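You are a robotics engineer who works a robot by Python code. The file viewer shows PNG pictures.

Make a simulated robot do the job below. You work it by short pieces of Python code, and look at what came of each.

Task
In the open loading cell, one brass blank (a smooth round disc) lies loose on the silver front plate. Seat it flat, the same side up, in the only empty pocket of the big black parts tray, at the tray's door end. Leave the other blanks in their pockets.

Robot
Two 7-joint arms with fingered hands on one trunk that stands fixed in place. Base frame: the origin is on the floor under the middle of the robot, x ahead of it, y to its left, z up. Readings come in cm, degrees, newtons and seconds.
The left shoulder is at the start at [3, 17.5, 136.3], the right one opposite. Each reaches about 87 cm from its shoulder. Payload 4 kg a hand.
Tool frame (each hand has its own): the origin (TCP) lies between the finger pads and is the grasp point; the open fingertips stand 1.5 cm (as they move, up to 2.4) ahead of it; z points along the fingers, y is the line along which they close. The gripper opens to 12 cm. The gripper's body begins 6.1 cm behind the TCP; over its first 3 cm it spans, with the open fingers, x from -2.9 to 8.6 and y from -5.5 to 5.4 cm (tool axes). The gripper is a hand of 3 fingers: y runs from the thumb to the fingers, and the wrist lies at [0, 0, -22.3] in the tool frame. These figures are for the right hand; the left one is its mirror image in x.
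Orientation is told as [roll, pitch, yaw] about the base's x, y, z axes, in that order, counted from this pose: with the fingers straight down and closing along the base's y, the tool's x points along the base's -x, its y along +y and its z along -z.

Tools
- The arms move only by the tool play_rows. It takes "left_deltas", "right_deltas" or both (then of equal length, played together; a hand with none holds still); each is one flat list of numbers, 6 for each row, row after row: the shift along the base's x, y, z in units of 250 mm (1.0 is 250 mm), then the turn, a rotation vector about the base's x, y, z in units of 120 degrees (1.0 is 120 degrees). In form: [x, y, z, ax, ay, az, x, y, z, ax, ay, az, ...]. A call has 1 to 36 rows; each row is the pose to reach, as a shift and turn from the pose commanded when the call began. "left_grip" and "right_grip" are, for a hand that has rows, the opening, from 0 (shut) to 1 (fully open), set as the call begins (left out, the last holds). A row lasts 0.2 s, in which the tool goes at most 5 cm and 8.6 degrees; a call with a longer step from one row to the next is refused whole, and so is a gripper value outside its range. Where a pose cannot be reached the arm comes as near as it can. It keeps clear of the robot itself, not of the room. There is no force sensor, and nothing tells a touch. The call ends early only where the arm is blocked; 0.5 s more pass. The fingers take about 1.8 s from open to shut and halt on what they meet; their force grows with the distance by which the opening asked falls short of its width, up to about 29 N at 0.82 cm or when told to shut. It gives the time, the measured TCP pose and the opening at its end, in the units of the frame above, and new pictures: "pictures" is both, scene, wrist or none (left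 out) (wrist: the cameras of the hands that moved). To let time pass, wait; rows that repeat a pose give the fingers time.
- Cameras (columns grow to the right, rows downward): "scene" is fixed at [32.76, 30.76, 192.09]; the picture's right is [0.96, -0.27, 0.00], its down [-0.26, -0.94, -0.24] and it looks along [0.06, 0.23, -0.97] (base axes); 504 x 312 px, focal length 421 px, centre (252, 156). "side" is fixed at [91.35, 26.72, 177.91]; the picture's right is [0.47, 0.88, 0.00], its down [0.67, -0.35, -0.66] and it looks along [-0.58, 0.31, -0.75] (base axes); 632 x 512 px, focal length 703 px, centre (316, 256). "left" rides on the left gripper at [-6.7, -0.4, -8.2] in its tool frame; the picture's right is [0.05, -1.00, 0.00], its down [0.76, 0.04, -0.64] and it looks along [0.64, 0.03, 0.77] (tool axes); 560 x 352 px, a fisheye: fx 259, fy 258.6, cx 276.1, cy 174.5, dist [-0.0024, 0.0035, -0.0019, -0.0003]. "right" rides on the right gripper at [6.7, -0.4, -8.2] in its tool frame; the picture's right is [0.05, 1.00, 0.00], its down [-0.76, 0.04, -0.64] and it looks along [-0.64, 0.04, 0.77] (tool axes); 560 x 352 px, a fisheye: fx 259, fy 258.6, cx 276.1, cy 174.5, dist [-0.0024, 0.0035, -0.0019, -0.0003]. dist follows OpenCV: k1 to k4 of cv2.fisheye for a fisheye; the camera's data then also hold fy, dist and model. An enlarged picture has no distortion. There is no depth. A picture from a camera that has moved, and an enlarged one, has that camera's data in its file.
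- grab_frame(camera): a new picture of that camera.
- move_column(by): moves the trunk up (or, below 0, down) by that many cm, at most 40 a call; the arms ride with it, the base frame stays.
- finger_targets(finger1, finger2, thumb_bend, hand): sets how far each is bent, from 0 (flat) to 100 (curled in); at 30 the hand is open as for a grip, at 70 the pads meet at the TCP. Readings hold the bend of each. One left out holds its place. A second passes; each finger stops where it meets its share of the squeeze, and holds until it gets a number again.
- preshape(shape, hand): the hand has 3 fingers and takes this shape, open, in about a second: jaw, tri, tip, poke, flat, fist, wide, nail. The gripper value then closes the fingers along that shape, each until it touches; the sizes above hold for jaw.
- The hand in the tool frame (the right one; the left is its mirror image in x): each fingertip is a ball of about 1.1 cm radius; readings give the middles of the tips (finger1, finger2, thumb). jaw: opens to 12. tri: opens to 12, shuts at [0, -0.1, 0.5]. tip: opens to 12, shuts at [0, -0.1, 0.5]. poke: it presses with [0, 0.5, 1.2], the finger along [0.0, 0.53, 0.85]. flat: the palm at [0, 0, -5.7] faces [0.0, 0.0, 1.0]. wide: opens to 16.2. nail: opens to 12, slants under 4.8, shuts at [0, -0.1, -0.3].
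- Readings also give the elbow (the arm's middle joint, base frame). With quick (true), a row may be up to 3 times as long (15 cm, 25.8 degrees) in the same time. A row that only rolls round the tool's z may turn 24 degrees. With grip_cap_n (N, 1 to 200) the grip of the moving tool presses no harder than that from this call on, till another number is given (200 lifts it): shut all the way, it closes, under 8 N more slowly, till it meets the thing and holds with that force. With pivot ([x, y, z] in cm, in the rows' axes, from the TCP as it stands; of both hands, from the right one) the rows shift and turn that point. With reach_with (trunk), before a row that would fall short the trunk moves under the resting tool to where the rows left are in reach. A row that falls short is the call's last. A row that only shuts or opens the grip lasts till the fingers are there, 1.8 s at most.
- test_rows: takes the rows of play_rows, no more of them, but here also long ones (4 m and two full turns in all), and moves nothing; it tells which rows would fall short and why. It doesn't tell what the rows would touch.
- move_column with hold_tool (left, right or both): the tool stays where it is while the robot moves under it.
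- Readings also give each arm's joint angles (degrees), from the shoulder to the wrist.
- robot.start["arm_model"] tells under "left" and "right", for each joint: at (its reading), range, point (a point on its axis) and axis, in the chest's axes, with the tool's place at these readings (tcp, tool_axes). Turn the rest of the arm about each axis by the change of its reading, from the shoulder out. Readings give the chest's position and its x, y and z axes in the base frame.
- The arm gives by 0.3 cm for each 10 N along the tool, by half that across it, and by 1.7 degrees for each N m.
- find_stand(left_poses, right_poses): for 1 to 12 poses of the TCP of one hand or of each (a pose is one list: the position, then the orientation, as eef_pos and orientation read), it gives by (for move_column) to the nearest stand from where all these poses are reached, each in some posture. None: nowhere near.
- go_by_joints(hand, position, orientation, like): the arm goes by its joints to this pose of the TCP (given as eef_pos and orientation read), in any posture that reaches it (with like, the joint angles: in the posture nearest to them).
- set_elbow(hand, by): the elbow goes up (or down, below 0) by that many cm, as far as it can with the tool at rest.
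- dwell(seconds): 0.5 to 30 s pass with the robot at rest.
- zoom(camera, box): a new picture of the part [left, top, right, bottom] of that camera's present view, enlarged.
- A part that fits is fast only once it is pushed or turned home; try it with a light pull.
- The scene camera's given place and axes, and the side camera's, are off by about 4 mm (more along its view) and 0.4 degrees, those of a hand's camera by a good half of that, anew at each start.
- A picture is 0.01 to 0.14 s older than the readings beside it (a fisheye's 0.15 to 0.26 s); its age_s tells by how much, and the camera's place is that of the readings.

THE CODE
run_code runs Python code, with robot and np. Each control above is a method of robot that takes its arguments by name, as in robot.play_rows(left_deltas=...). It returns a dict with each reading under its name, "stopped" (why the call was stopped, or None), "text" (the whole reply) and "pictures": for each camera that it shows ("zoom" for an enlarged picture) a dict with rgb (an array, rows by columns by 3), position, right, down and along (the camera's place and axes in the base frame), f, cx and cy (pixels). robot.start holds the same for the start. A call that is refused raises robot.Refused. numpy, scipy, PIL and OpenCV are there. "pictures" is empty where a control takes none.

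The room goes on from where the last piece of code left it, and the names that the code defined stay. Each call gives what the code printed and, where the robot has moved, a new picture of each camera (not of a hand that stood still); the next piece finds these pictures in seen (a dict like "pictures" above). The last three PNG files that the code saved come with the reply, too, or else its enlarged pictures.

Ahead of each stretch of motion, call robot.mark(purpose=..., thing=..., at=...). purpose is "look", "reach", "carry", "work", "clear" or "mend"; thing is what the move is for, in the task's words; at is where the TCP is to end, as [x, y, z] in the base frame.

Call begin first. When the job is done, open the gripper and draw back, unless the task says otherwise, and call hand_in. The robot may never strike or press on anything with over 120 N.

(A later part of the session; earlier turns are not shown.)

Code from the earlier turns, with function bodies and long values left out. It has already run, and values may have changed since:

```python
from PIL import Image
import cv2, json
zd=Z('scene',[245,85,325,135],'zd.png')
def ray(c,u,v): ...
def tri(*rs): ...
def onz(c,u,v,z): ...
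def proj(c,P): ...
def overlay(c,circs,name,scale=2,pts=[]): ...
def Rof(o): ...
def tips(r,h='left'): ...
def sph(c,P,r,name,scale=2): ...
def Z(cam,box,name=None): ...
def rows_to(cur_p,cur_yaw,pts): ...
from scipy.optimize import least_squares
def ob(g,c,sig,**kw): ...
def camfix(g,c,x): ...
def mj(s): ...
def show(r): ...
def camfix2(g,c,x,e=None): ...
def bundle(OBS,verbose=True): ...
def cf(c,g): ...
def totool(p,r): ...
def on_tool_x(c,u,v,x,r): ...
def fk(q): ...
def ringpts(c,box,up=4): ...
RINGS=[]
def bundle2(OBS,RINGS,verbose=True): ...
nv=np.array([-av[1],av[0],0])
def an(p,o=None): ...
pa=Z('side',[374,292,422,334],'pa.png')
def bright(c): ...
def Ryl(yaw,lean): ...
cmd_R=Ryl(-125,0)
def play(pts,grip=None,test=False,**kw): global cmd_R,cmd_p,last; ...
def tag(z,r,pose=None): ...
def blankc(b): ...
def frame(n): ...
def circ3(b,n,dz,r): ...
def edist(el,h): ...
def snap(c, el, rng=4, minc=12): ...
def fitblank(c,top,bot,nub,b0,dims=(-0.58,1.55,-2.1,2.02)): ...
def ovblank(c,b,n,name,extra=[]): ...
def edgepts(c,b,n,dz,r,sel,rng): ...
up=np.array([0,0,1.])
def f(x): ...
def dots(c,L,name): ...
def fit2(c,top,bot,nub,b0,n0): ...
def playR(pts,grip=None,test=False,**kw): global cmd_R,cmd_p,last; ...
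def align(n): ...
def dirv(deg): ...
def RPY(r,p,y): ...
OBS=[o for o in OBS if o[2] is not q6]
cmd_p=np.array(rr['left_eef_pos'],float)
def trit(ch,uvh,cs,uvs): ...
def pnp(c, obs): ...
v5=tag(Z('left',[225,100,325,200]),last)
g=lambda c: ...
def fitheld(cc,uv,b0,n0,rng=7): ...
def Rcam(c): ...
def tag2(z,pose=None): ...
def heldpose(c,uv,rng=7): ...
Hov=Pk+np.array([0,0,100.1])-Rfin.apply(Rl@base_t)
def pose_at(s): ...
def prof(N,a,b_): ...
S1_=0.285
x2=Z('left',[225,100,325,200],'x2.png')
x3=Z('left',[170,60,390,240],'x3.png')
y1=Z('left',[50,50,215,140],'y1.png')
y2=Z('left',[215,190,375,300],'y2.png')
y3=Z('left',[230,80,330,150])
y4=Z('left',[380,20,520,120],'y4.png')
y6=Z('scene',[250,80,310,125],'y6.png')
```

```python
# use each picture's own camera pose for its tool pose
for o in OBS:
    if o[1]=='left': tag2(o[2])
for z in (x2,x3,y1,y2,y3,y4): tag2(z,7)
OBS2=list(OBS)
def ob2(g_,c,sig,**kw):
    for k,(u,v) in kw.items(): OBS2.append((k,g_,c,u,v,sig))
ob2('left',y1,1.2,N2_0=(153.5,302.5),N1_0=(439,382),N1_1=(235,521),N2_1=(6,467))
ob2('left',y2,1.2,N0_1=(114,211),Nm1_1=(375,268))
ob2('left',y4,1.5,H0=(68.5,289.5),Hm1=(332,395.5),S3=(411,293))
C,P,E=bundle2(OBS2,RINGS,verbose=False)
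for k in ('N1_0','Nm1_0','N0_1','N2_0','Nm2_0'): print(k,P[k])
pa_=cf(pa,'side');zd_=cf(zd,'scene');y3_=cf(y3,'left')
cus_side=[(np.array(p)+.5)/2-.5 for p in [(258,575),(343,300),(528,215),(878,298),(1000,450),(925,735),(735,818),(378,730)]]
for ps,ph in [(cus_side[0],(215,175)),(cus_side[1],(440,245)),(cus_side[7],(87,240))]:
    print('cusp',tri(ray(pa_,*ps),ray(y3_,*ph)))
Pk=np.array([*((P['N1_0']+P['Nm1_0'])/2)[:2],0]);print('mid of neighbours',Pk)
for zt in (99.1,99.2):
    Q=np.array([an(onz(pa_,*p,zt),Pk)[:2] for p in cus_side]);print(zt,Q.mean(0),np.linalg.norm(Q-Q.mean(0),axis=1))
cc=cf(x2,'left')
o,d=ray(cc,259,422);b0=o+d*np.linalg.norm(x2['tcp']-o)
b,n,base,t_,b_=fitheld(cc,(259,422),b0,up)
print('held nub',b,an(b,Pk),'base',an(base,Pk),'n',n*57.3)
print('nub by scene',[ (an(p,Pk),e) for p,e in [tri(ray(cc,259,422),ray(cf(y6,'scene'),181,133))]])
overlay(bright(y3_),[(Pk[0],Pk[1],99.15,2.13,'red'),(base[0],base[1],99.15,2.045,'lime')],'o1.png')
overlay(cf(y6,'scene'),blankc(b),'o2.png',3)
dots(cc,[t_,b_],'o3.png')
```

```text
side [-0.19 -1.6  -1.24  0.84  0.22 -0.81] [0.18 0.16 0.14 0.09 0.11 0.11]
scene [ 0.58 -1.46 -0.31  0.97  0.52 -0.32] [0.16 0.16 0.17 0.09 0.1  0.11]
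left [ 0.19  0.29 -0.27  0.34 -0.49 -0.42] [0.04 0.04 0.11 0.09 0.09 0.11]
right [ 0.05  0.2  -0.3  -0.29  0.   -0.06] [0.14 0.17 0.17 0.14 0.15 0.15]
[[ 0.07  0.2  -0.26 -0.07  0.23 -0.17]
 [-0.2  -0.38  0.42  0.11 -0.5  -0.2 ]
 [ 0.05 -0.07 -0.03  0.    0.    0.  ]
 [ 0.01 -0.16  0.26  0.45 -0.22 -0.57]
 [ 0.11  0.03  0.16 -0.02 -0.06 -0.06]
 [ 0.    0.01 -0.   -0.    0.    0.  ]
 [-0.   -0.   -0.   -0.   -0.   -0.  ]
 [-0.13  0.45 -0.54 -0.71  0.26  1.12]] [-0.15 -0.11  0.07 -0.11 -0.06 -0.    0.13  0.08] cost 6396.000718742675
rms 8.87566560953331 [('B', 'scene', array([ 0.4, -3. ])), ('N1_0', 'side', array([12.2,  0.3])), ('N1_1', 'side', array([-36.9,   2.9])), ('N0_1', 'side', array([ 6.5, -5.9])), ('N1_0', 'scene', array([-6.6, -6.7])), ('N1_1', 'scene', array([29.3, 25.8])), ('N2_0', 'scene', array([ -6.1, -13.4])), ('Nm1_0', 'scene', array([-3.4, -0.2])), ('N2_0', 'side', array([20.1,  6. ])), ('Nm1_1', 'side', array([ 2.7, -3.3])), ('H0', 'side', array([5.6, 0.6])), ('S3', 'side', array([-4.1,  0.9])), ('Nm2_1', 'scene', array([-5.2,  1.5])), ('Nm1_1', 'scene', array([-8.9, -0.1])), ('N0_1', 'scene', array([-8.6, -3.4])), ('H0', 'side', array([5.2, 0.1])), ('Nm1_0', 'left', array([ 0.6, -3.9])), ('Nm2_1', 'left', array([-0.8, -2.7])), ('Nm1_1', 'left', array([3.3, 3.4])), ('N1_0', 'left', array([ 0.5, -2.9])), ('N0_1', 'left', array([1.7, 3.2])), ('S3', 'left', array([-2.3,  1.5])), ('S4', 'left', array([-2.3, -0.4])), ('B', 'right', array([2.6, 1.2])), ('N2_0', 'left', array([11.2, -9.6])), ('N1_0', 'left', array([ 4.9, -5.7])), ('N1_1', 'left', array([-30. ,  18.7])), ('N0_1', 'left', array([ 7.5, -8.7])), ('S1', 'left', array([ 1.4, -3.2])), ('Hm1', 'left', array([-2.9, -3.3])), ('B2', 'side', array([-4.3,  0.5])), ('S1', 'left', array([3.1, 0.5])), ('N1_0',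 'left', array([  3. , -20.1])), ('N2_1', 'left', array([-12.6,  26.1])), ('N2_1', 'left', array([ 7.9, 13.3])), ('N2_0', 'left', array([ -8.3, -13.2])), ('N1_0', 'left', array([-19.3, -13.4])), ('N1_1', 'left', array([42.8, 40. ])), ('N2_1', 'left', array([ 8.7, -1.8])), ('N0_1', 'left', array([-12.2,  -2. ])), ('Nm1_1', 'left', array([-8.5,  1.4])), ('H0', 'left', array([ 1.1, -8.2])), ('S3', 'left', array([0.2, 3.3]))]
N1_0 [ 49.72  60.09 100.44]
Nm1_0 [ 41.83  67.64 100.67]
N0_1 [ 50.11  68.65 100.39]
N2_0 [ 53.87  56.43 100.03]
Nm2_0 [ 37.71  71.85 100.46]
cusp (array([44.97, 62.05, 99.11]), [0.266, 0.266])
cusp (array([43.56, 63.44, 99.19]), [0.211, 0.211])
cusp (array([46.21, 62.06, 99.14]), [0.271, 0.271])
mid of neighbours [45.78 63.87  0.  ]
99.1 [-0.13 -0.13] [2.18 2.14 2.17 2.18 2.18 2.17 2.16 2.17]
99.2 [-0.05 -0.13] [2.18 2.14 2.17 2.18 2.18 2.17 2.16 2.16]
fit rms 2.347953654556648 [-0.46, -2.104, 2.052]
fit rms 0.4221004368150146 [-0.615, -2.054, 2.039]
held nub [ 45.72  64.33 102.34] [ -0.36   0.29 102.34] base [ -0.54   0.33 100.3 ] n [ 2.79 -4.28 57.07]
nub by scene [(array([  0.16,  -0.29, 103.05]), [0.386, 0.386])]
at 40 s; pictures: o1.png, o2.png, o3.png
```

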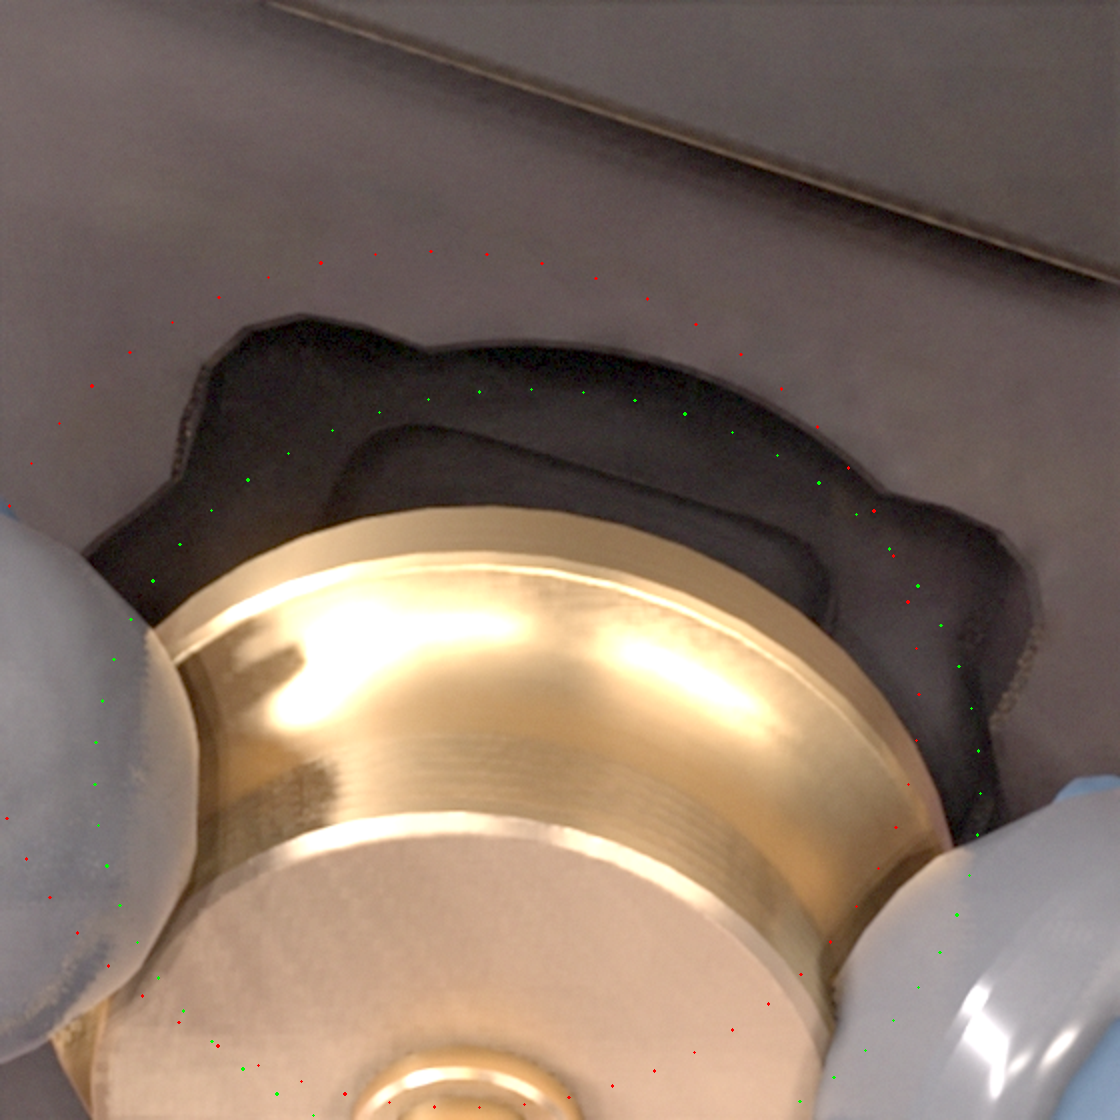

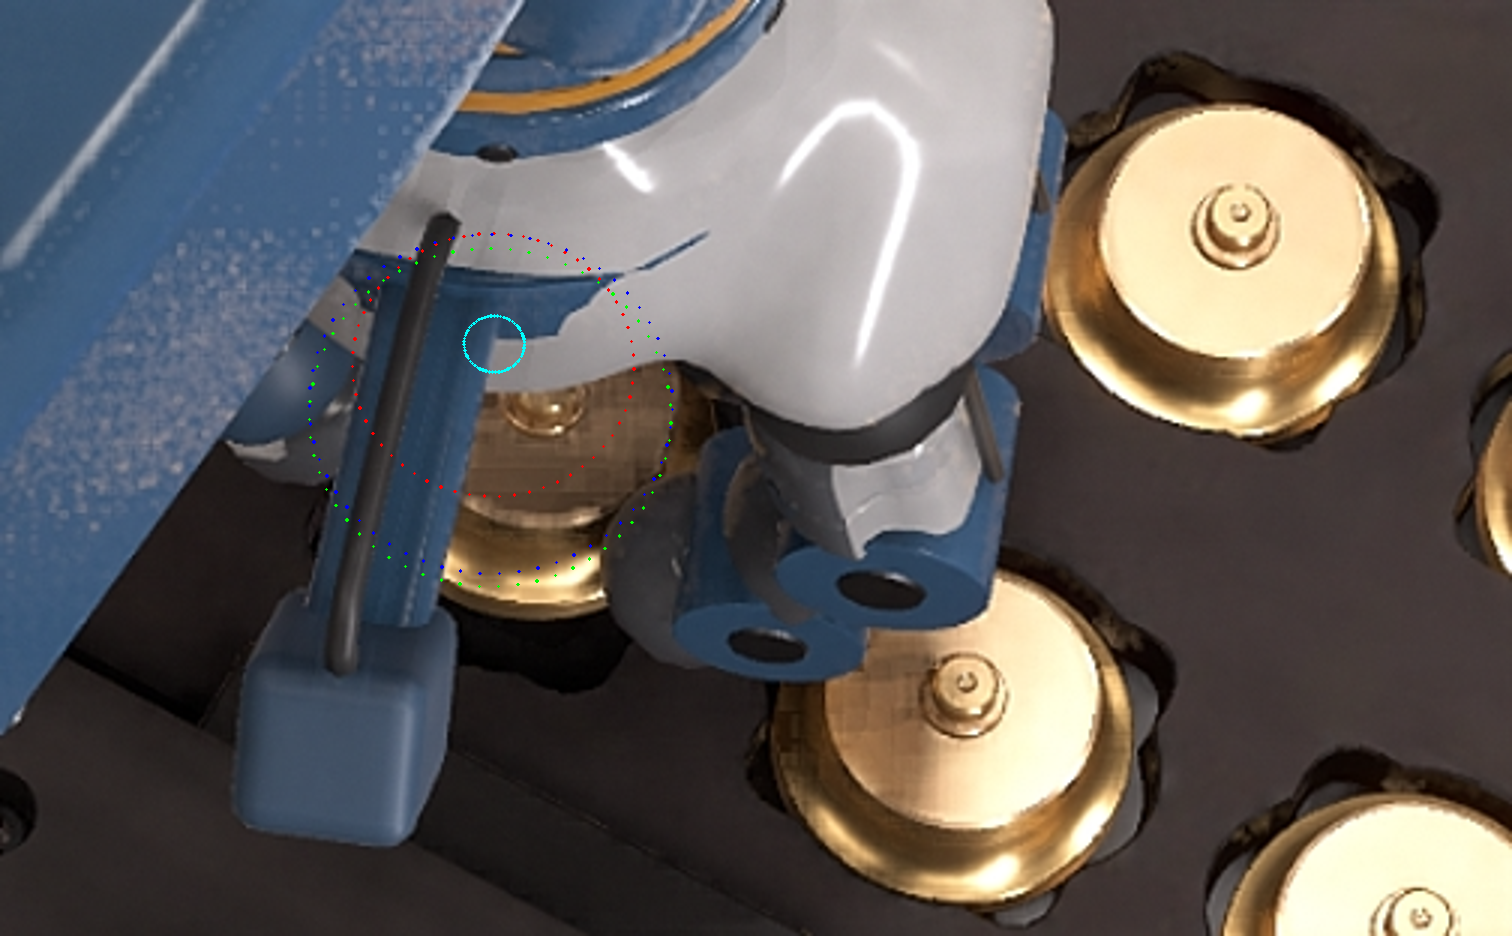

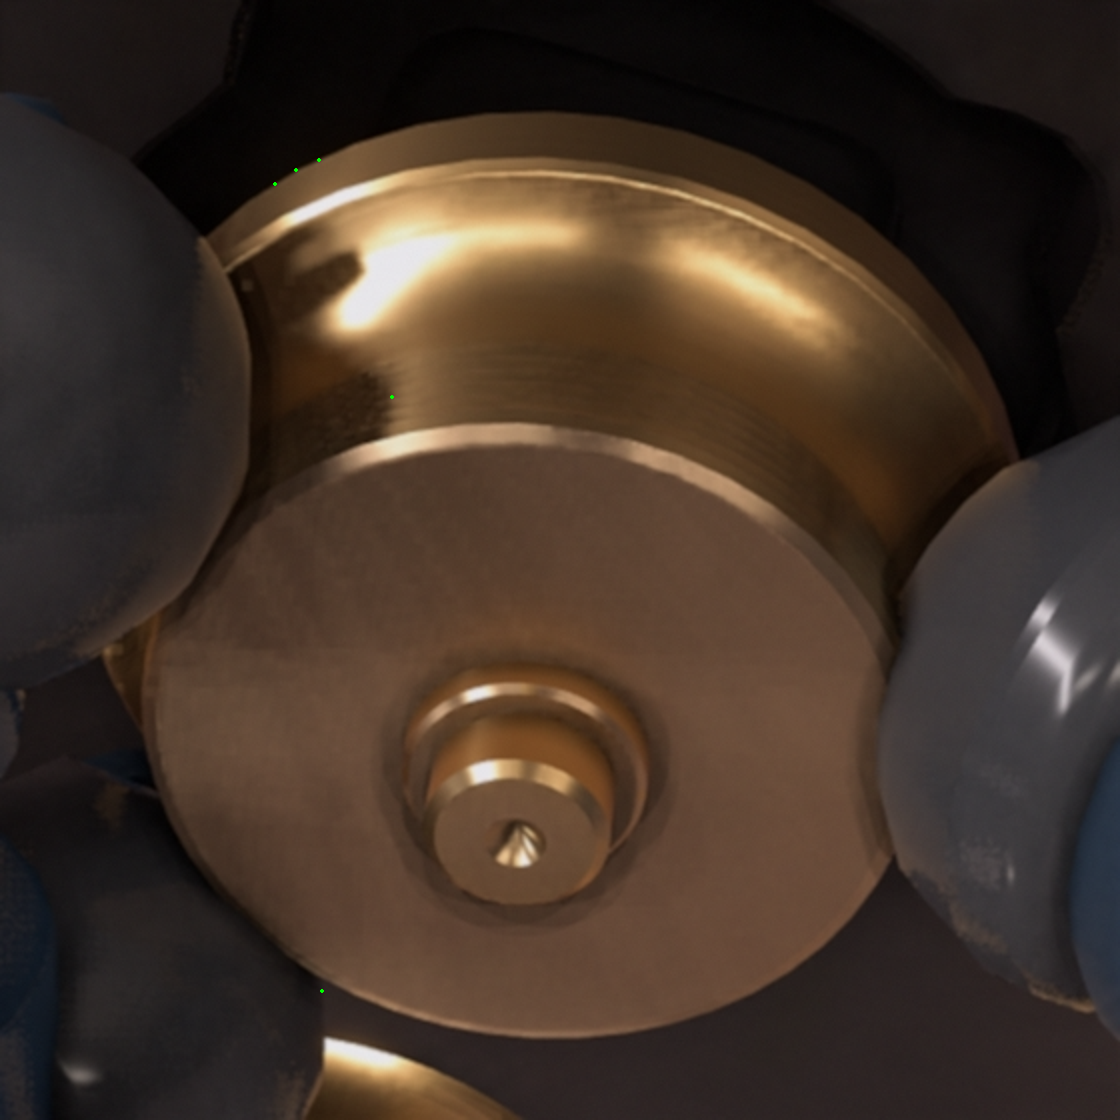

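```python
OBS2=[o for o in OBS2 if not(o[2] is y1 and o[0] in('N1_1','N2_1'))]
C,P,E=bundle2(OBS2,RINGS,verbose=False)
for k in ('N1_0','Nm1_0','N0_1','N2_0','Nm2_0'): print(k,P[k])
pa_=cf(pa,'side');zd_=cf(zd,'scene');y3_=cf(y3,'left')
for ps,ph in [(cus_side[0],(215,175)),(cus_side[1],(440,245)),(cus_side[7],(87,240))]:
    print('cusp',tri(ray(pa_,*ps),ray(y3_,*ph)))
Pk=np.array([*((P['N1_0']+P['Nm1_0'])/2)[:2],0]);print('mid of neighbours',Pk)
for zt in (99.1,99.2):
    Q=np.array([an(onz(pa_,*p,zt),Pk)[:2] for p in cus_side]);print(zt,Q.mean(0),np.linalg.norm(Q-Q.mean(0),axis=1))
cc=cf(x2,'left')
o,d=ray(cc,259,422);b0=o+d*np.linalg.norm(x2['tcp']-o)
b,n,base,t_,b_=fitheld(cc,(259,422),b0,up)
print('held nub',b,an(b,Pk),'base',an(base,Pk),'n',n*57.3)
overlay(bright(y3_),[(Pk[0],Pk[1],99.15,2.13,'red'),(base[0],base[1],99.15,2.045,'lime')],'o1.png')
overlay(cf(y6,'scene'),blankc(b),'o2.png',3)
dots(cc,[t_,b_],'o3.png')
```

```text
side [ 0.14 -0.05 -0.16  0.06 -0.09 -0.11] [0.18 0.16 0.15 0.09 0.11 0.11]
scene [-0.11 -0.18 -0.12  0.27  0.15 -0.18] [0.16 0.16 0.17 0.09 0.1  0.11]
left [-0.17  0.09 -0.02 -0.01  0.17 -0.09] [0.04 0.04 0.11 0.09 0.1  0.11]
right [ 0.07  0.13 -0.23 -0.22  0.02 -0.08] [0.14 0.17 0.17 0.14 0.15 0.15]
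[[-0.02 -0.02 -0.01  0.01  0.04 -0.08]
 [-0.11 -0.08  0.07  0.03 -0.02  0.08]
 [ 0.01  0.01  0.01 -0.    0.    0.  ]
 [ 0.02  0.01  0.04 -0.   -0.03  0.08]
 [ 0.02  0.08 -0.02  0.    0.01  0.01]
 [-0.04 -0.05  0.01  0.   -0.   -0.  ]
 [ 0.    0.    0.   -0.    0.    0.  ]
 [ 0.13  0.04 -0.1  -0.02 -0.   -0.06]] [-0.86 -0.07  0.06 -0.01 -0.   -0.07  0.03 -0.02] cost 41.92296079809307
rms 0.42748337621807697 [('B', 'right', array([2.4, 0.6]))]
N1_0 [ 49.68  59.93 100.44]
Nm1_0 [ 41.77  67.79 100.45]
N0_1 [ 50.32  68.43 100.49]
N2_0 [ 53.68  55.96 100.45]
Nm2_0 [ 37.8   71.76 100.5 ]
cusp (array([45.12, 61.81, 99.18]), [0.011, 0.011])
cusp (array([43.69, 63.25, 99.18]), [0.003, 0.003])
cusp (array([46.39, 61.81, 99.24]), [0.002, 0.002])
mid of neighbours [45.73 63.86  0.  ]
99.1 [-0.08  0.02] [2.19 2.15 2.17 2.17 2.19 2.18 2.16 2.15]
99.2 [-0.    0.03] [2.18 2.15 2.16 2.16 2.18 2.18 2.15 2.15]
fit rms 0.47135476407583254 [-0.545, -2.076, 2.044]
fit rms 0.4756872169388081 [-0.545, -2.069, 2.045]
held nub [ 45.98  64.02 102.14] [  0.07   0.29 102.14] base [  0.03   0.26 100.07] n [ 1.28 -0.17 57.29]
at 40 s; pictures: o1.png, o2.png, o3.png
```

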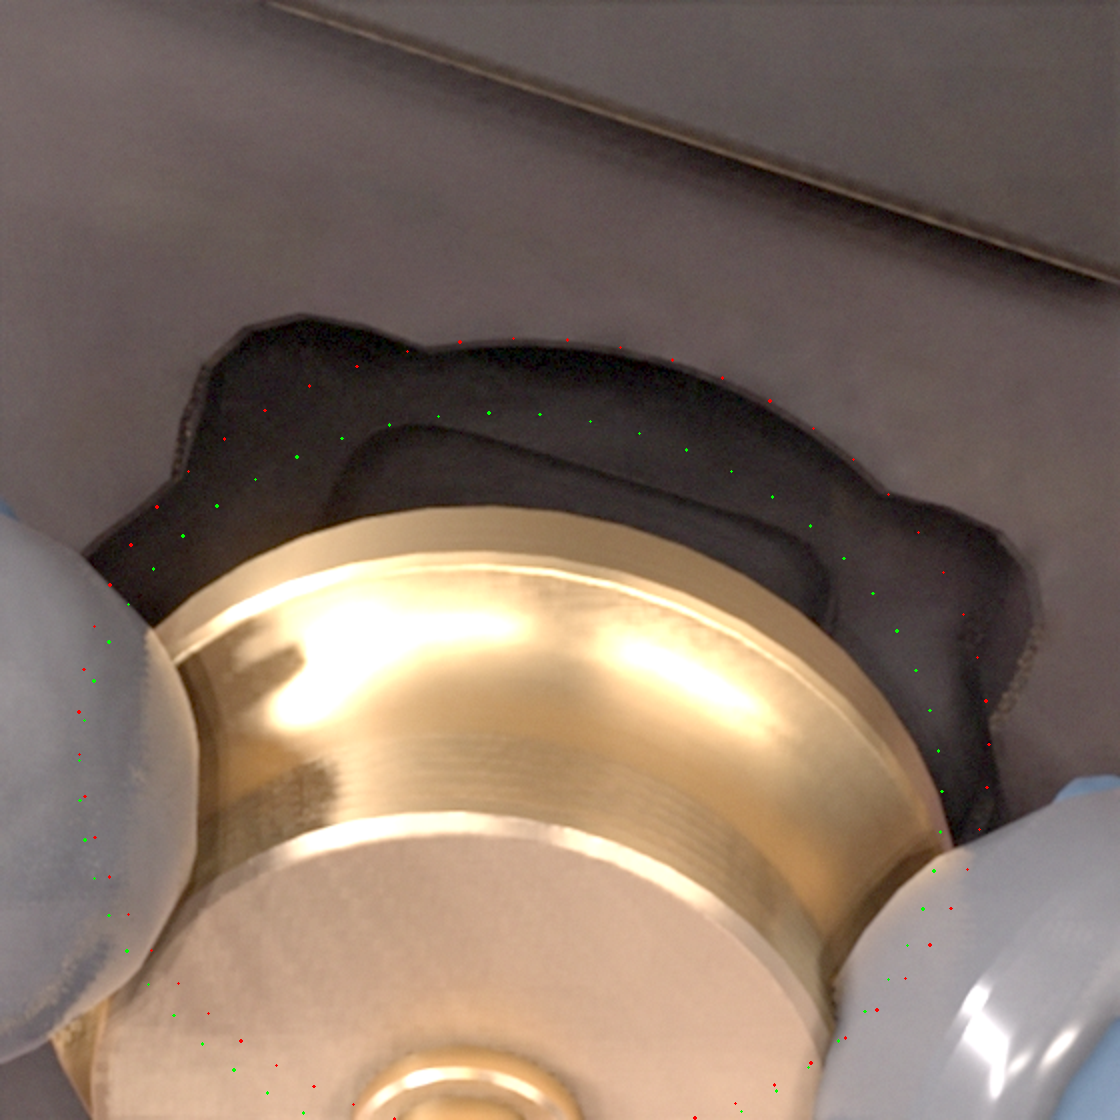

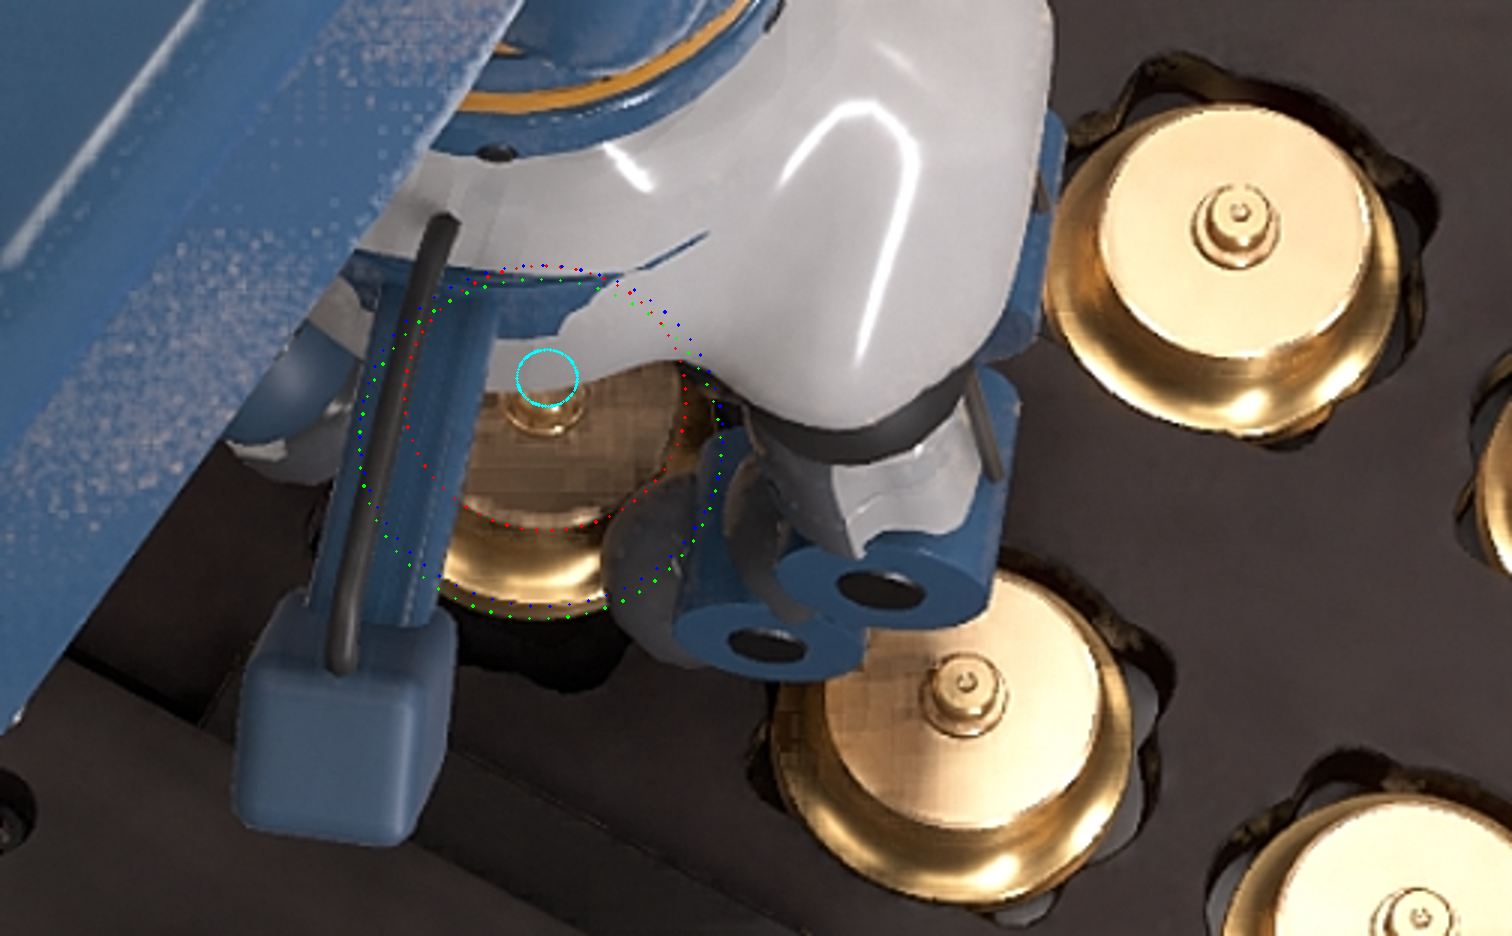

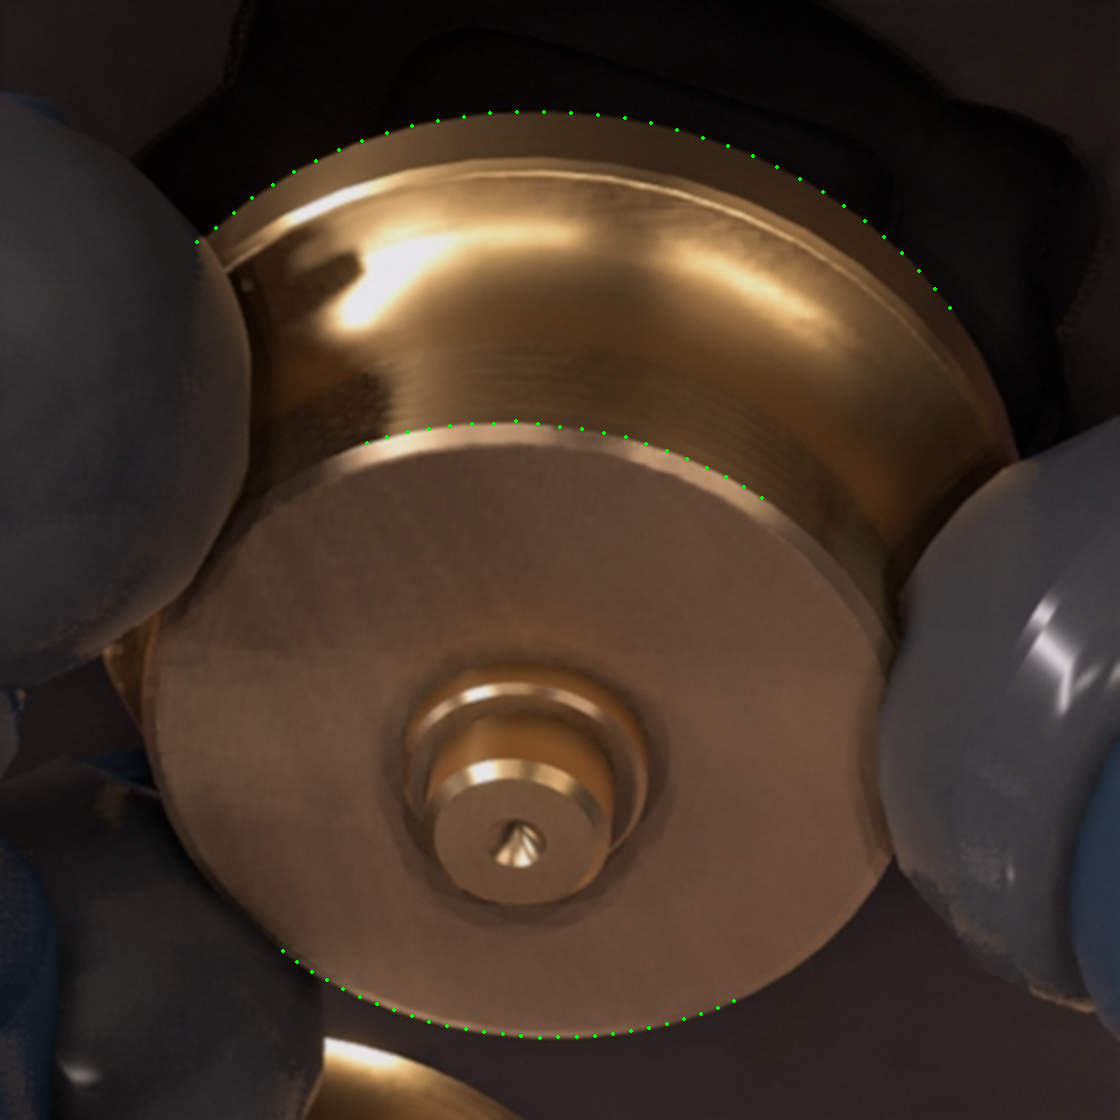

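```python
Pc=Pk+0.03*nv
d_=np.r_[(Pc-base)[:2],99.42-base[2]];print(d_)
pA=cmd_p.copy()
playR([(pA+d_+[0,0,-0.8],cmd_R)],test=True)
robot.mark(purpose='carry',thing='loose brass blank',at=[float(x) for x in pA+d_+[0,0,-0.55]])
playR([(pA+d_*[w,w,z],cmd_R) for w,z in[(.4,.15),(.85,.45),(1,.8),(1,1)]])
def measure(tagn):
    a=Z('left',[225,100,325,200]);b1=Z('left',[50,50,215,140]);b2=Z('left',[215,190,375,300]);b3=Z('left',[230,80,330,150]);b4=Z('left',[380,20,520,120]);s6=Z('scene',[250,80,310,125])
    for z in (a,b1,b2,b3,b4): tag2(z)
    return a,b1,b2,b3,b4,s6
M1=measure(1)
def track(old,uv,new,X,half=14,srch=25):
    # template from the old picture, searched near the predicted place in the new one
    cn=camfix('left',new,C['left']);pu=proj(cn,X)[0]
    T_=cv2.getRectSubPix(old['rgb'],(2*half+1,2*half+1),tuple(map(float,uv)));W_=cv2.getRectSubPix(new['rgb'],(2*(half+srch)+1,)*2,tuple(map(float,pu)))
    r=cv2.matchTemplate(W_,T_,cv2.TM_CCOEFF_NORMED);r=cv2.resize(r,None,fx=4,fy=4,interpolation=cv2.INTER_CUBIC)
    _,mx,_,loc=cv2.minMaxLoc(r);return pu+(np.array(loc)+.5)/4-.5-srch,mx
def locate(M):
    a,b1,b2,b3,b4,s6=M;obs=[]
    for old,new,items in[(y1,b1,dict(N2_0=(153.5,302.5),N1_0=(439,382))),(y2,b2,dict(N0_1=(114,211),Nm1_1=(375,268))),(y4,b4,dict(Hm1=(332,395.5),H0=(68.5,289.5),S3=(411,293)))]:
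        for k,uv in items.items():
            q,mx=track(old,uv,new,P[k],half=36 if k[0]=='H' else 16)
            print(k,q,round(mx,2))
            if mx>0.75: obs.append((new,P[k],q))
    def f(e): return np.r_[np.concatenate([proj(camfix2('left',c,C['left'],e),X)[0]-q for c,X,q in obs])/1.2,e[3:]/0.15,e[:3]/0.3]
    s=least_squares(f,np.zeros(6),loss='soft_l1');print('pnp',s.x,s.fun[:-6]);return s.x
e1=locate(M1)
cc=camfix2('left',M1[0],C['left'],e1)
o,d=ray(cc,259,422);b0=o+d*np.linalg.norm(M1[0]['tcp']-o)
b,n,base,t_,b_=fitheld(cc,(259,422),b0,up)
print('base',an(base,Pc),'n',n*57.3)
overlay(bright(camfix2('left',M1[3],C['left'],e1)),[(Pc[0],Pc[1],99.2,2.16,'red'),(base[0],base[1],99.2,2.045,'lime')],'o1.png')
overlay(cf(M1[5],'scene'),blankc(b),'o2.png',3)
```

```text
[-0.19 -0.14 -0.65]
every row is in reach
left fingertips at the last pose, as now bent (base frame): [[46.8, 61.5, 100.2], [48.1, 64.4, 100.2], [43.4, 64.8, 100.2]]
stopped None t 41.5
eef_pos [45.38, 63.93, 101.36]
orientation [2.6, -1.0, -115.1]
finger_gap 2.3
bend [62.0, 61.0, 62.0]
fingertips [[-1.52, 2.28, 0.53], [1.61, 2.36, 0.5], [0.01, -2.24, 0.24]]
joint angles [50.7, 75.7, 6.9, 22.0, -18.0, 68.0, -70.7]
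elbow [24.71, 42.75, 132.27]
fk [ 45.42  63.83 101.5 ] cmd [ 45.36  63.86 101.52]
N2_0 [123.7 322.3] 0.97
N1_0 [422.7  403.44] 0.81
N0_1 [104.14 244.68] 1.0
Nm1_1 [372.29 301.67] 1.0
Hm1 [350.33 414.46] 0.98
H0 [ 73.77 304.59] 0.97
S3 [426.88 303.69] 0.99
pnp [ 0.07  0.11 -0.18 -0.13  0.16 -0.  ] [-0.14  0.24  0.08 -0.31 -0.15 -0.47 -0.15 -0.07 -0.14  0.11  0.29  1.12
  0.3  -0.62]
fit rms 0.450906726187924 [-0.546, -2.077, 2.042]
fit rms 0.47495215958549514 [-0.544, -2.068, 2.046]
base [-0.03  0.05 99.39] n [ 1.28 -0.14 57.29]
at 41 s; pictures: scene, left, side, o1.png, o2.png
```

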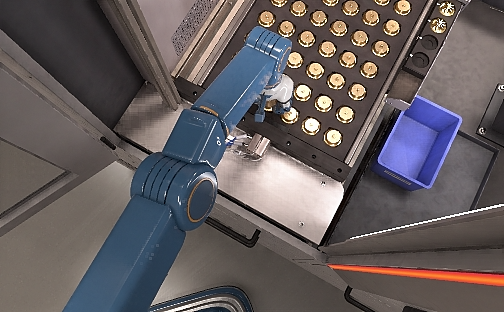

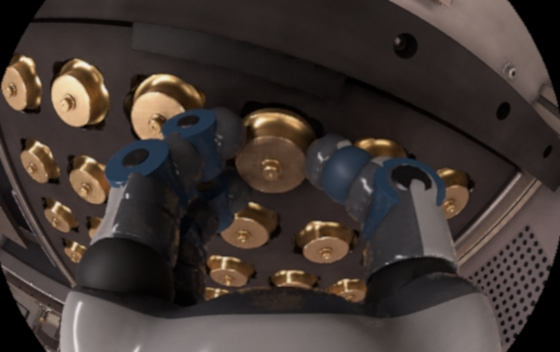

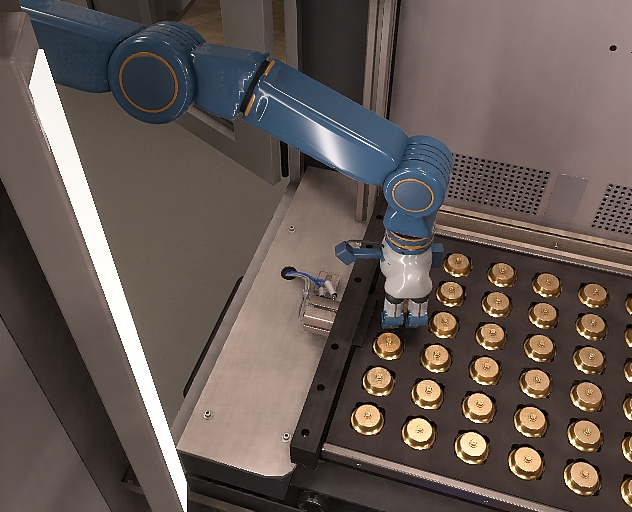

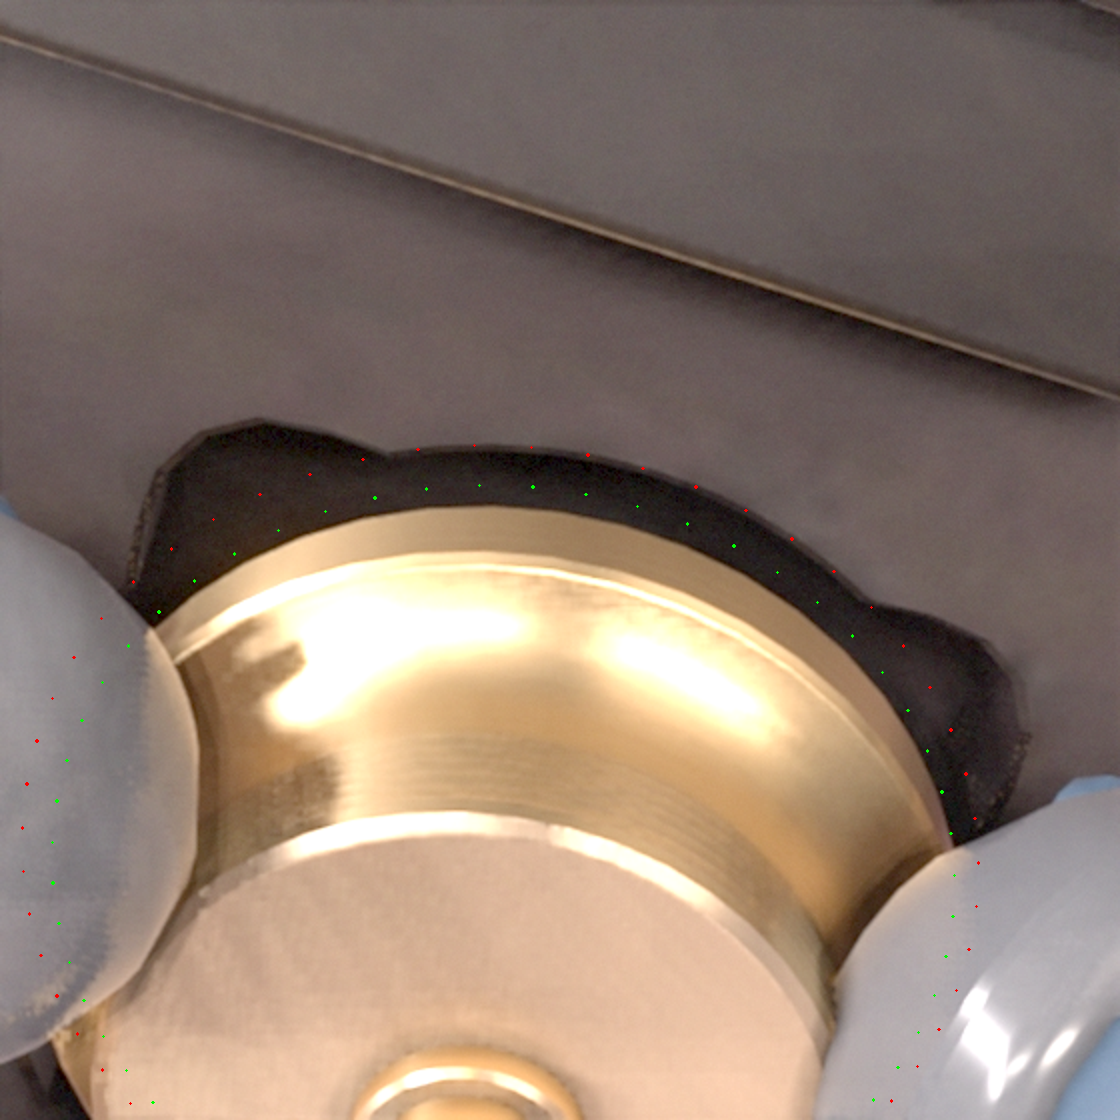

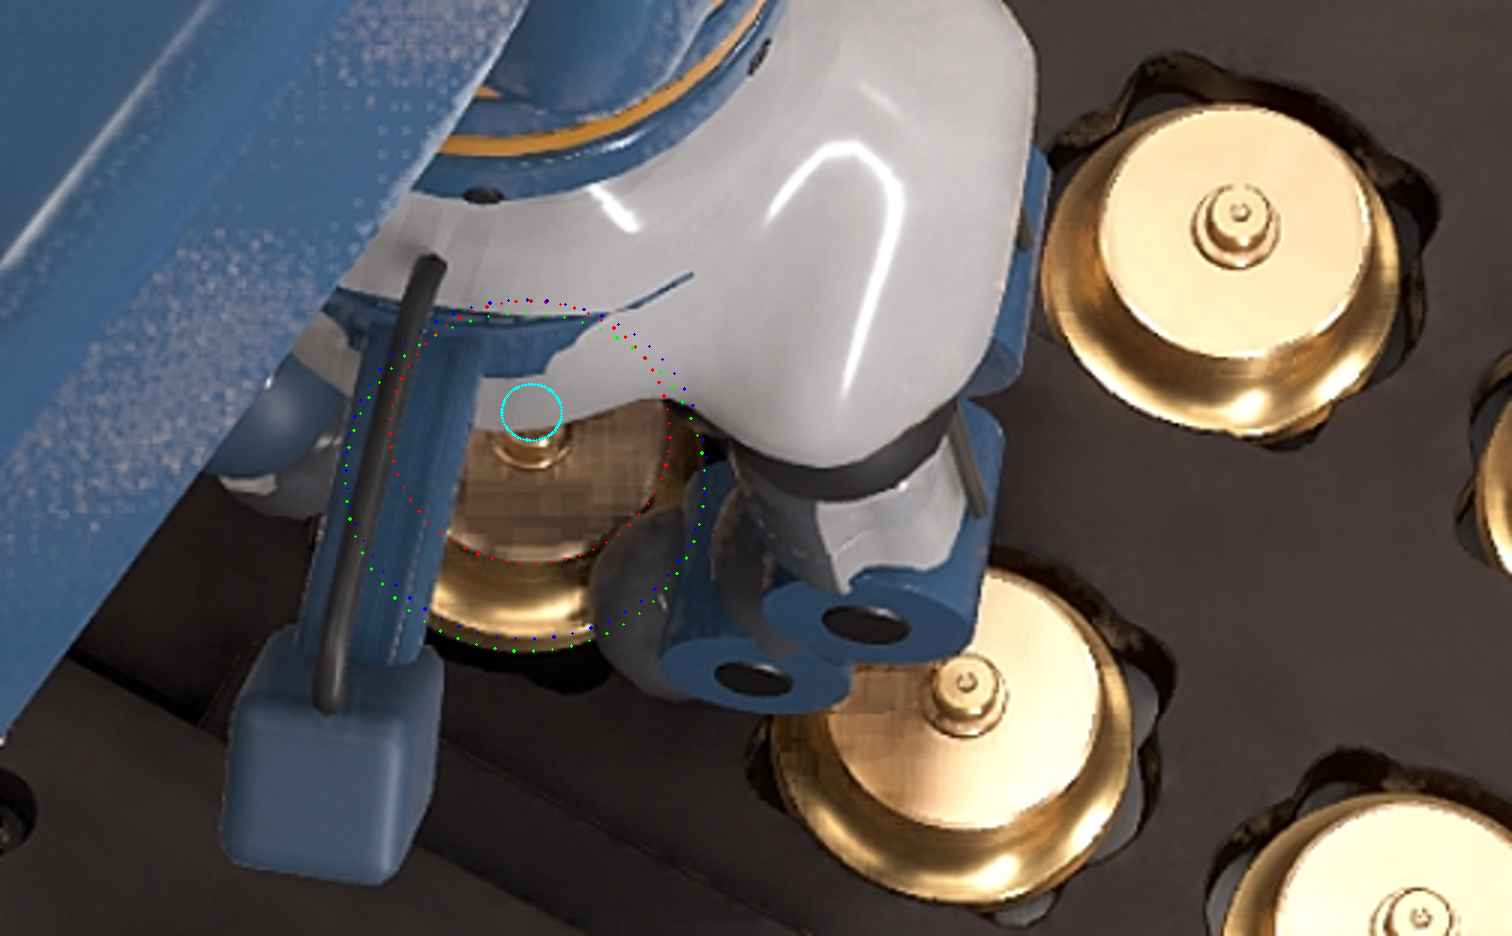

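```python
d_=np.r_[(Pc-base)[:2],-0.56];pA=cmd_p.copy()
robot.mark(purpose='carry',thing='loose brass blank',at=[float(x) for x in pA+d_])
playR([(pA+d_*[w,w,z],cmd_R) for w,z in[(.8,.15),(1,.45),(1,.78),(1,1)]])
M2=measure(2)
e2=locate(M2)
cc=camfix2('left',M2[0],C['left'],e2)
o,d=ray(cc,259,422);b0=o+d*np.linalg.norm(M2[0]['tcp']-o)
b,n,base,t_,b_=fitheld(cc,(259,422),b0,up)
print('base',an(base,Pc),'n',n*57.3)
Image.fromarray(np.hstack([bright(M1[0])['rgb'],bright(M2[0])['rgb']])).save('o1.png')
overlay(cf(M2[5],'scene'),blankc(b),'o2.png',3)
x4=Z('left',[150,60,430,240],'x4.png')
```

```text
stopped None t 42.4
eef_pos [45.23, 63.91, 101.12]
orientation [2.4, -0.9, -115.2]
finger_gap 2.31
bend [62.0, 61.0, 63.0]
fingertips [[-1.52, 2.28, 0.53], [1.61, 2.36, 0.5], [0.01, -2.24, 0.24]]
joint angles [50.8, 76.6, 6.8, 20.8, -18.0, 68.2, -70.9]
elbow [24.41, 42.52, 131.43]
fk [ 45.2   63.91 101.04] cmd [ 45.34  63.81 100.96]
N2_0 [113.1  329.22] 0.96
N1_0 [417.87 410.27] 0.75
N0_1 [101.91 256.44] 0.99
Nm1_1 [372.77 313.2 ] 0.99
Hm1 [358.5  421.63] 0.96
H0 [ 77.16 309.76] 0.94
S3 [434.43 306.87] 0.99
pnp [ 0.13  0.05 -0.   -0.18  0.01 -0.12] [-0.12  0.02 -0.03  0.17 -0.24 -0.56 -0.33 -0.06  0.04 -0.22  0.96  1.24
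 -0.16 -0.36]
fit rms 0.6780361080493428 [-0.542, -2.081, 2.043]
fit rms 0.6379784807200511 [-0.539, -2.066, 2.046]
base [-0.02  0.01 99.15] n [ 1.15 -0.11 57.29]
at 42 s; pictures: scene, left, side, o1.png, o2.png, x4.png
```

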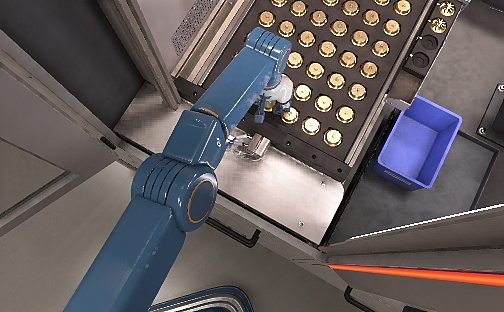

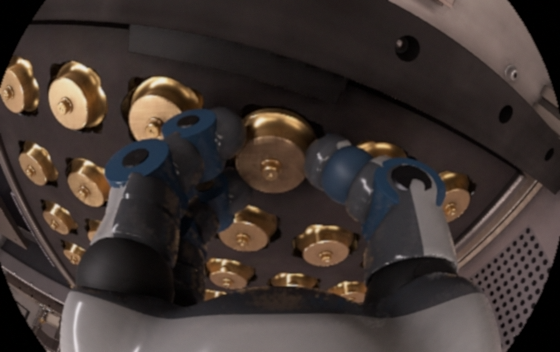

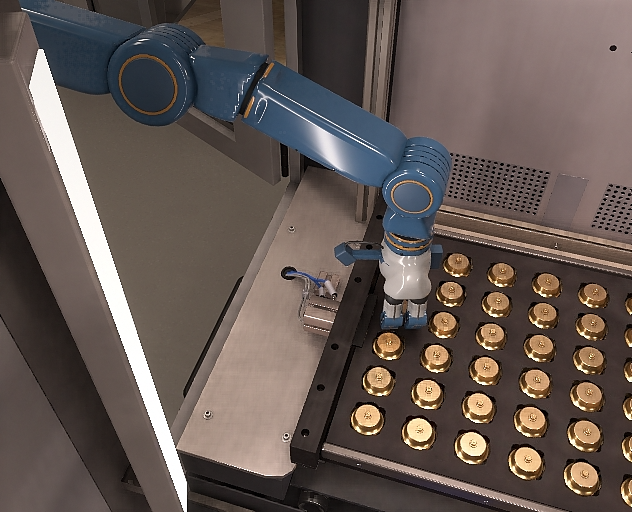

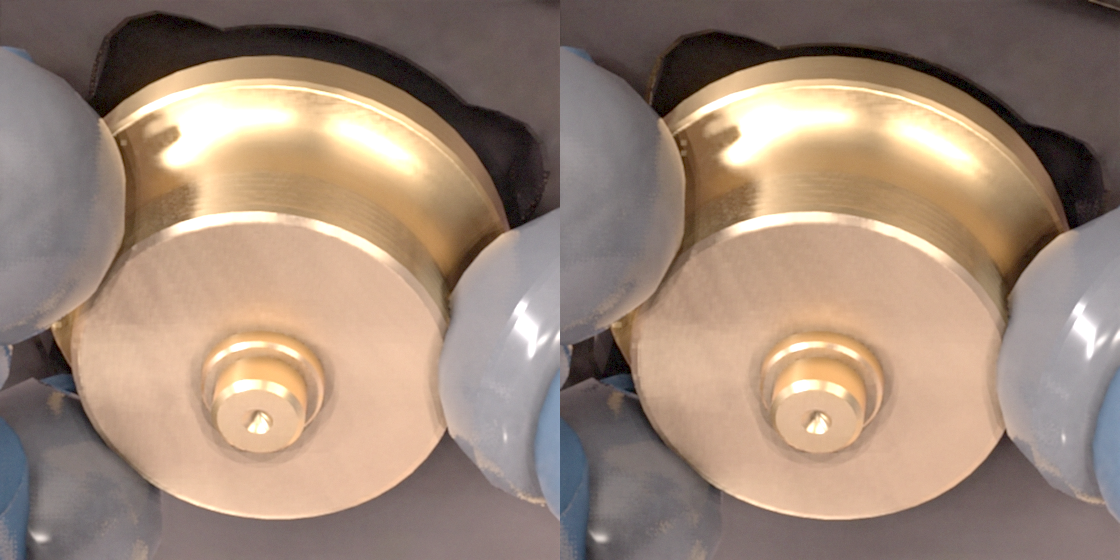

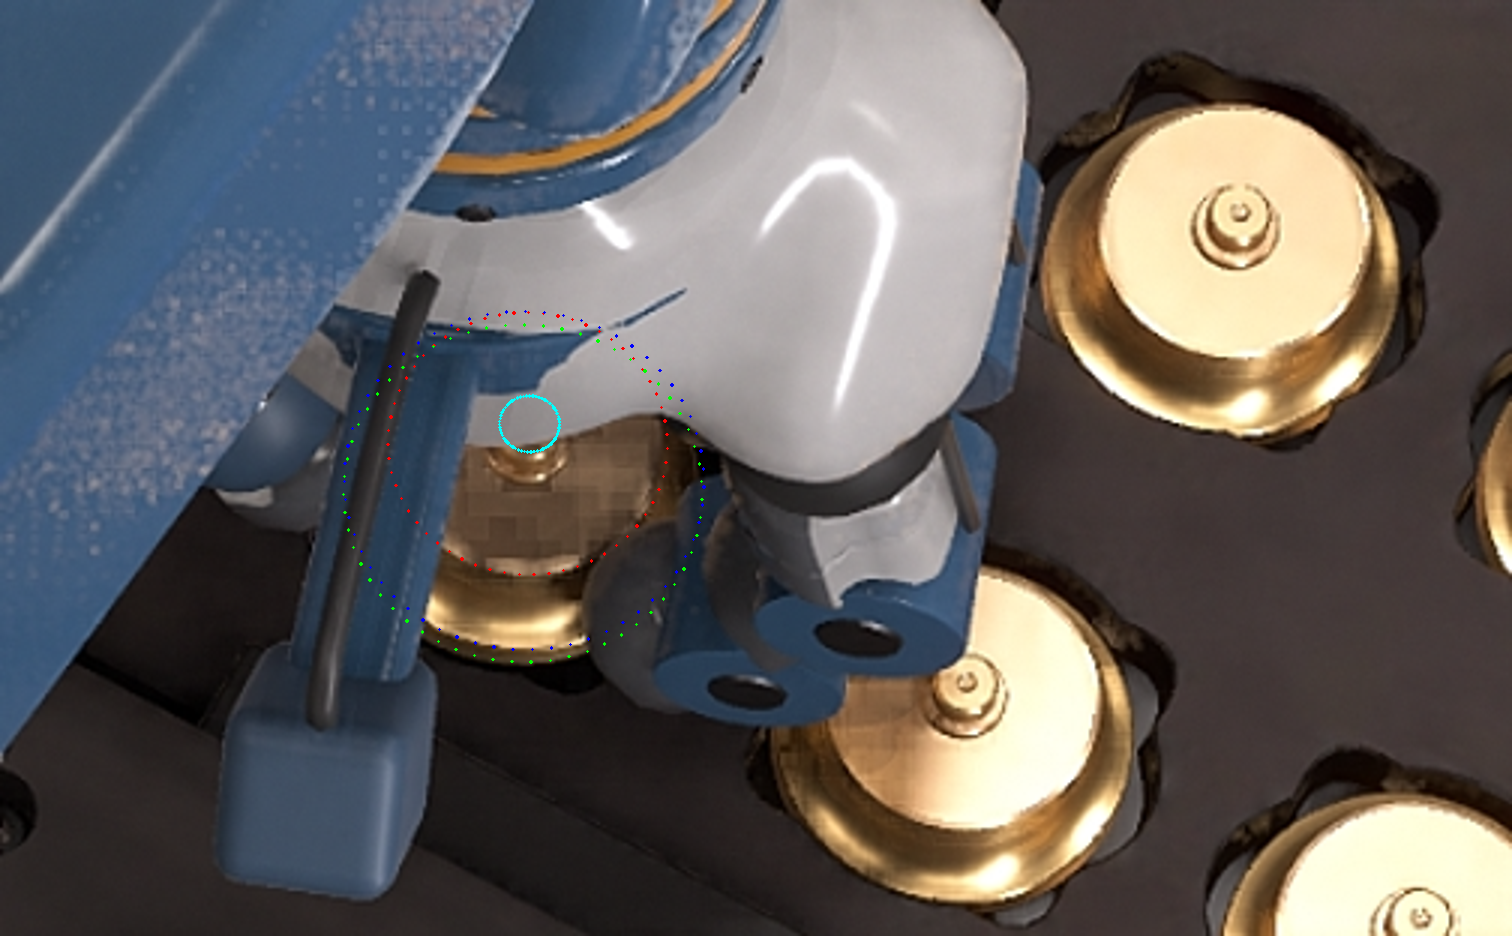

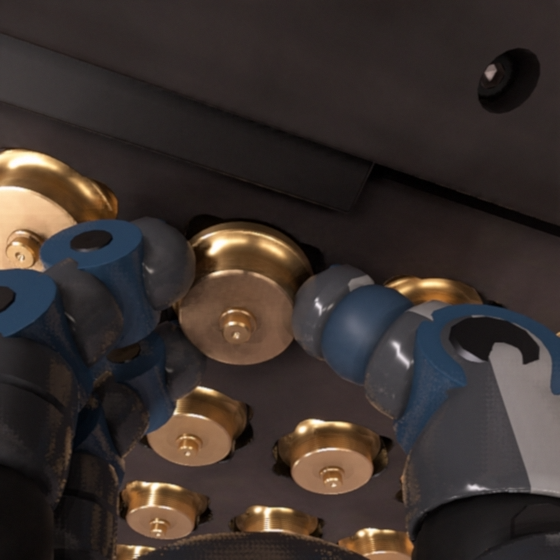

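```python
pA=cmd_p.copy()
robot.mark(purpose='clear',thing='loose brass blank',at=[float(x) for x in pA+[0,0,0.27]])
playR([(pA+[0,0,0.27],cmd_R)])
playR([(cmd_p,cmd_R)],grip=0.27)
x5=Z('left',[200,70,360,210],'x5.png')
x6=Z('scene',[250,80,310,125],'x6.png')
```

```text
stopped None t 42.8
eef_pos [45.27, 63.93, 101.14]
orientation [2.4, -1.0, -115.2]
finger_gap 2.29
bend [62.0, 61.0, 63.0]
fingertips [[-1.52, 2.28, 0.53], [1.61, 2.36, 0.5], [0.01, -2.24, 0.24]]
joint angles [50.7, 76.3, 6.8, 21.2, -18.0, 68.1, -70.8]
elbow [24.12, 42.85, 131.96]
fk [ 45.29  63.93 101.16] cmd [ 45.34  63.81 101.23]
stopped None t 43.9
eef_pos [45.44, 63.94, 101.13]
orientation [2.6, -1.0, -115.1]
finger_gap 3.04
bend [59.0, 59.0, 60.0]
fingertips [[-1.57, 2.69, 0.49], [1.54, 2.65, 0.52], [-0.08, -2.7, 0.29]]
joint angles [50.7, 76.3, 6.9, 21.2, -18.0, 68.1, -70.8]
elbow [24.12, 42.85, 131.96]
fk [ 45.31  63.85 101.17] cmd [ 45.34  63.81 101.23]
at 44 s; pictures: scene, left, side, x5.png, x6.png
```

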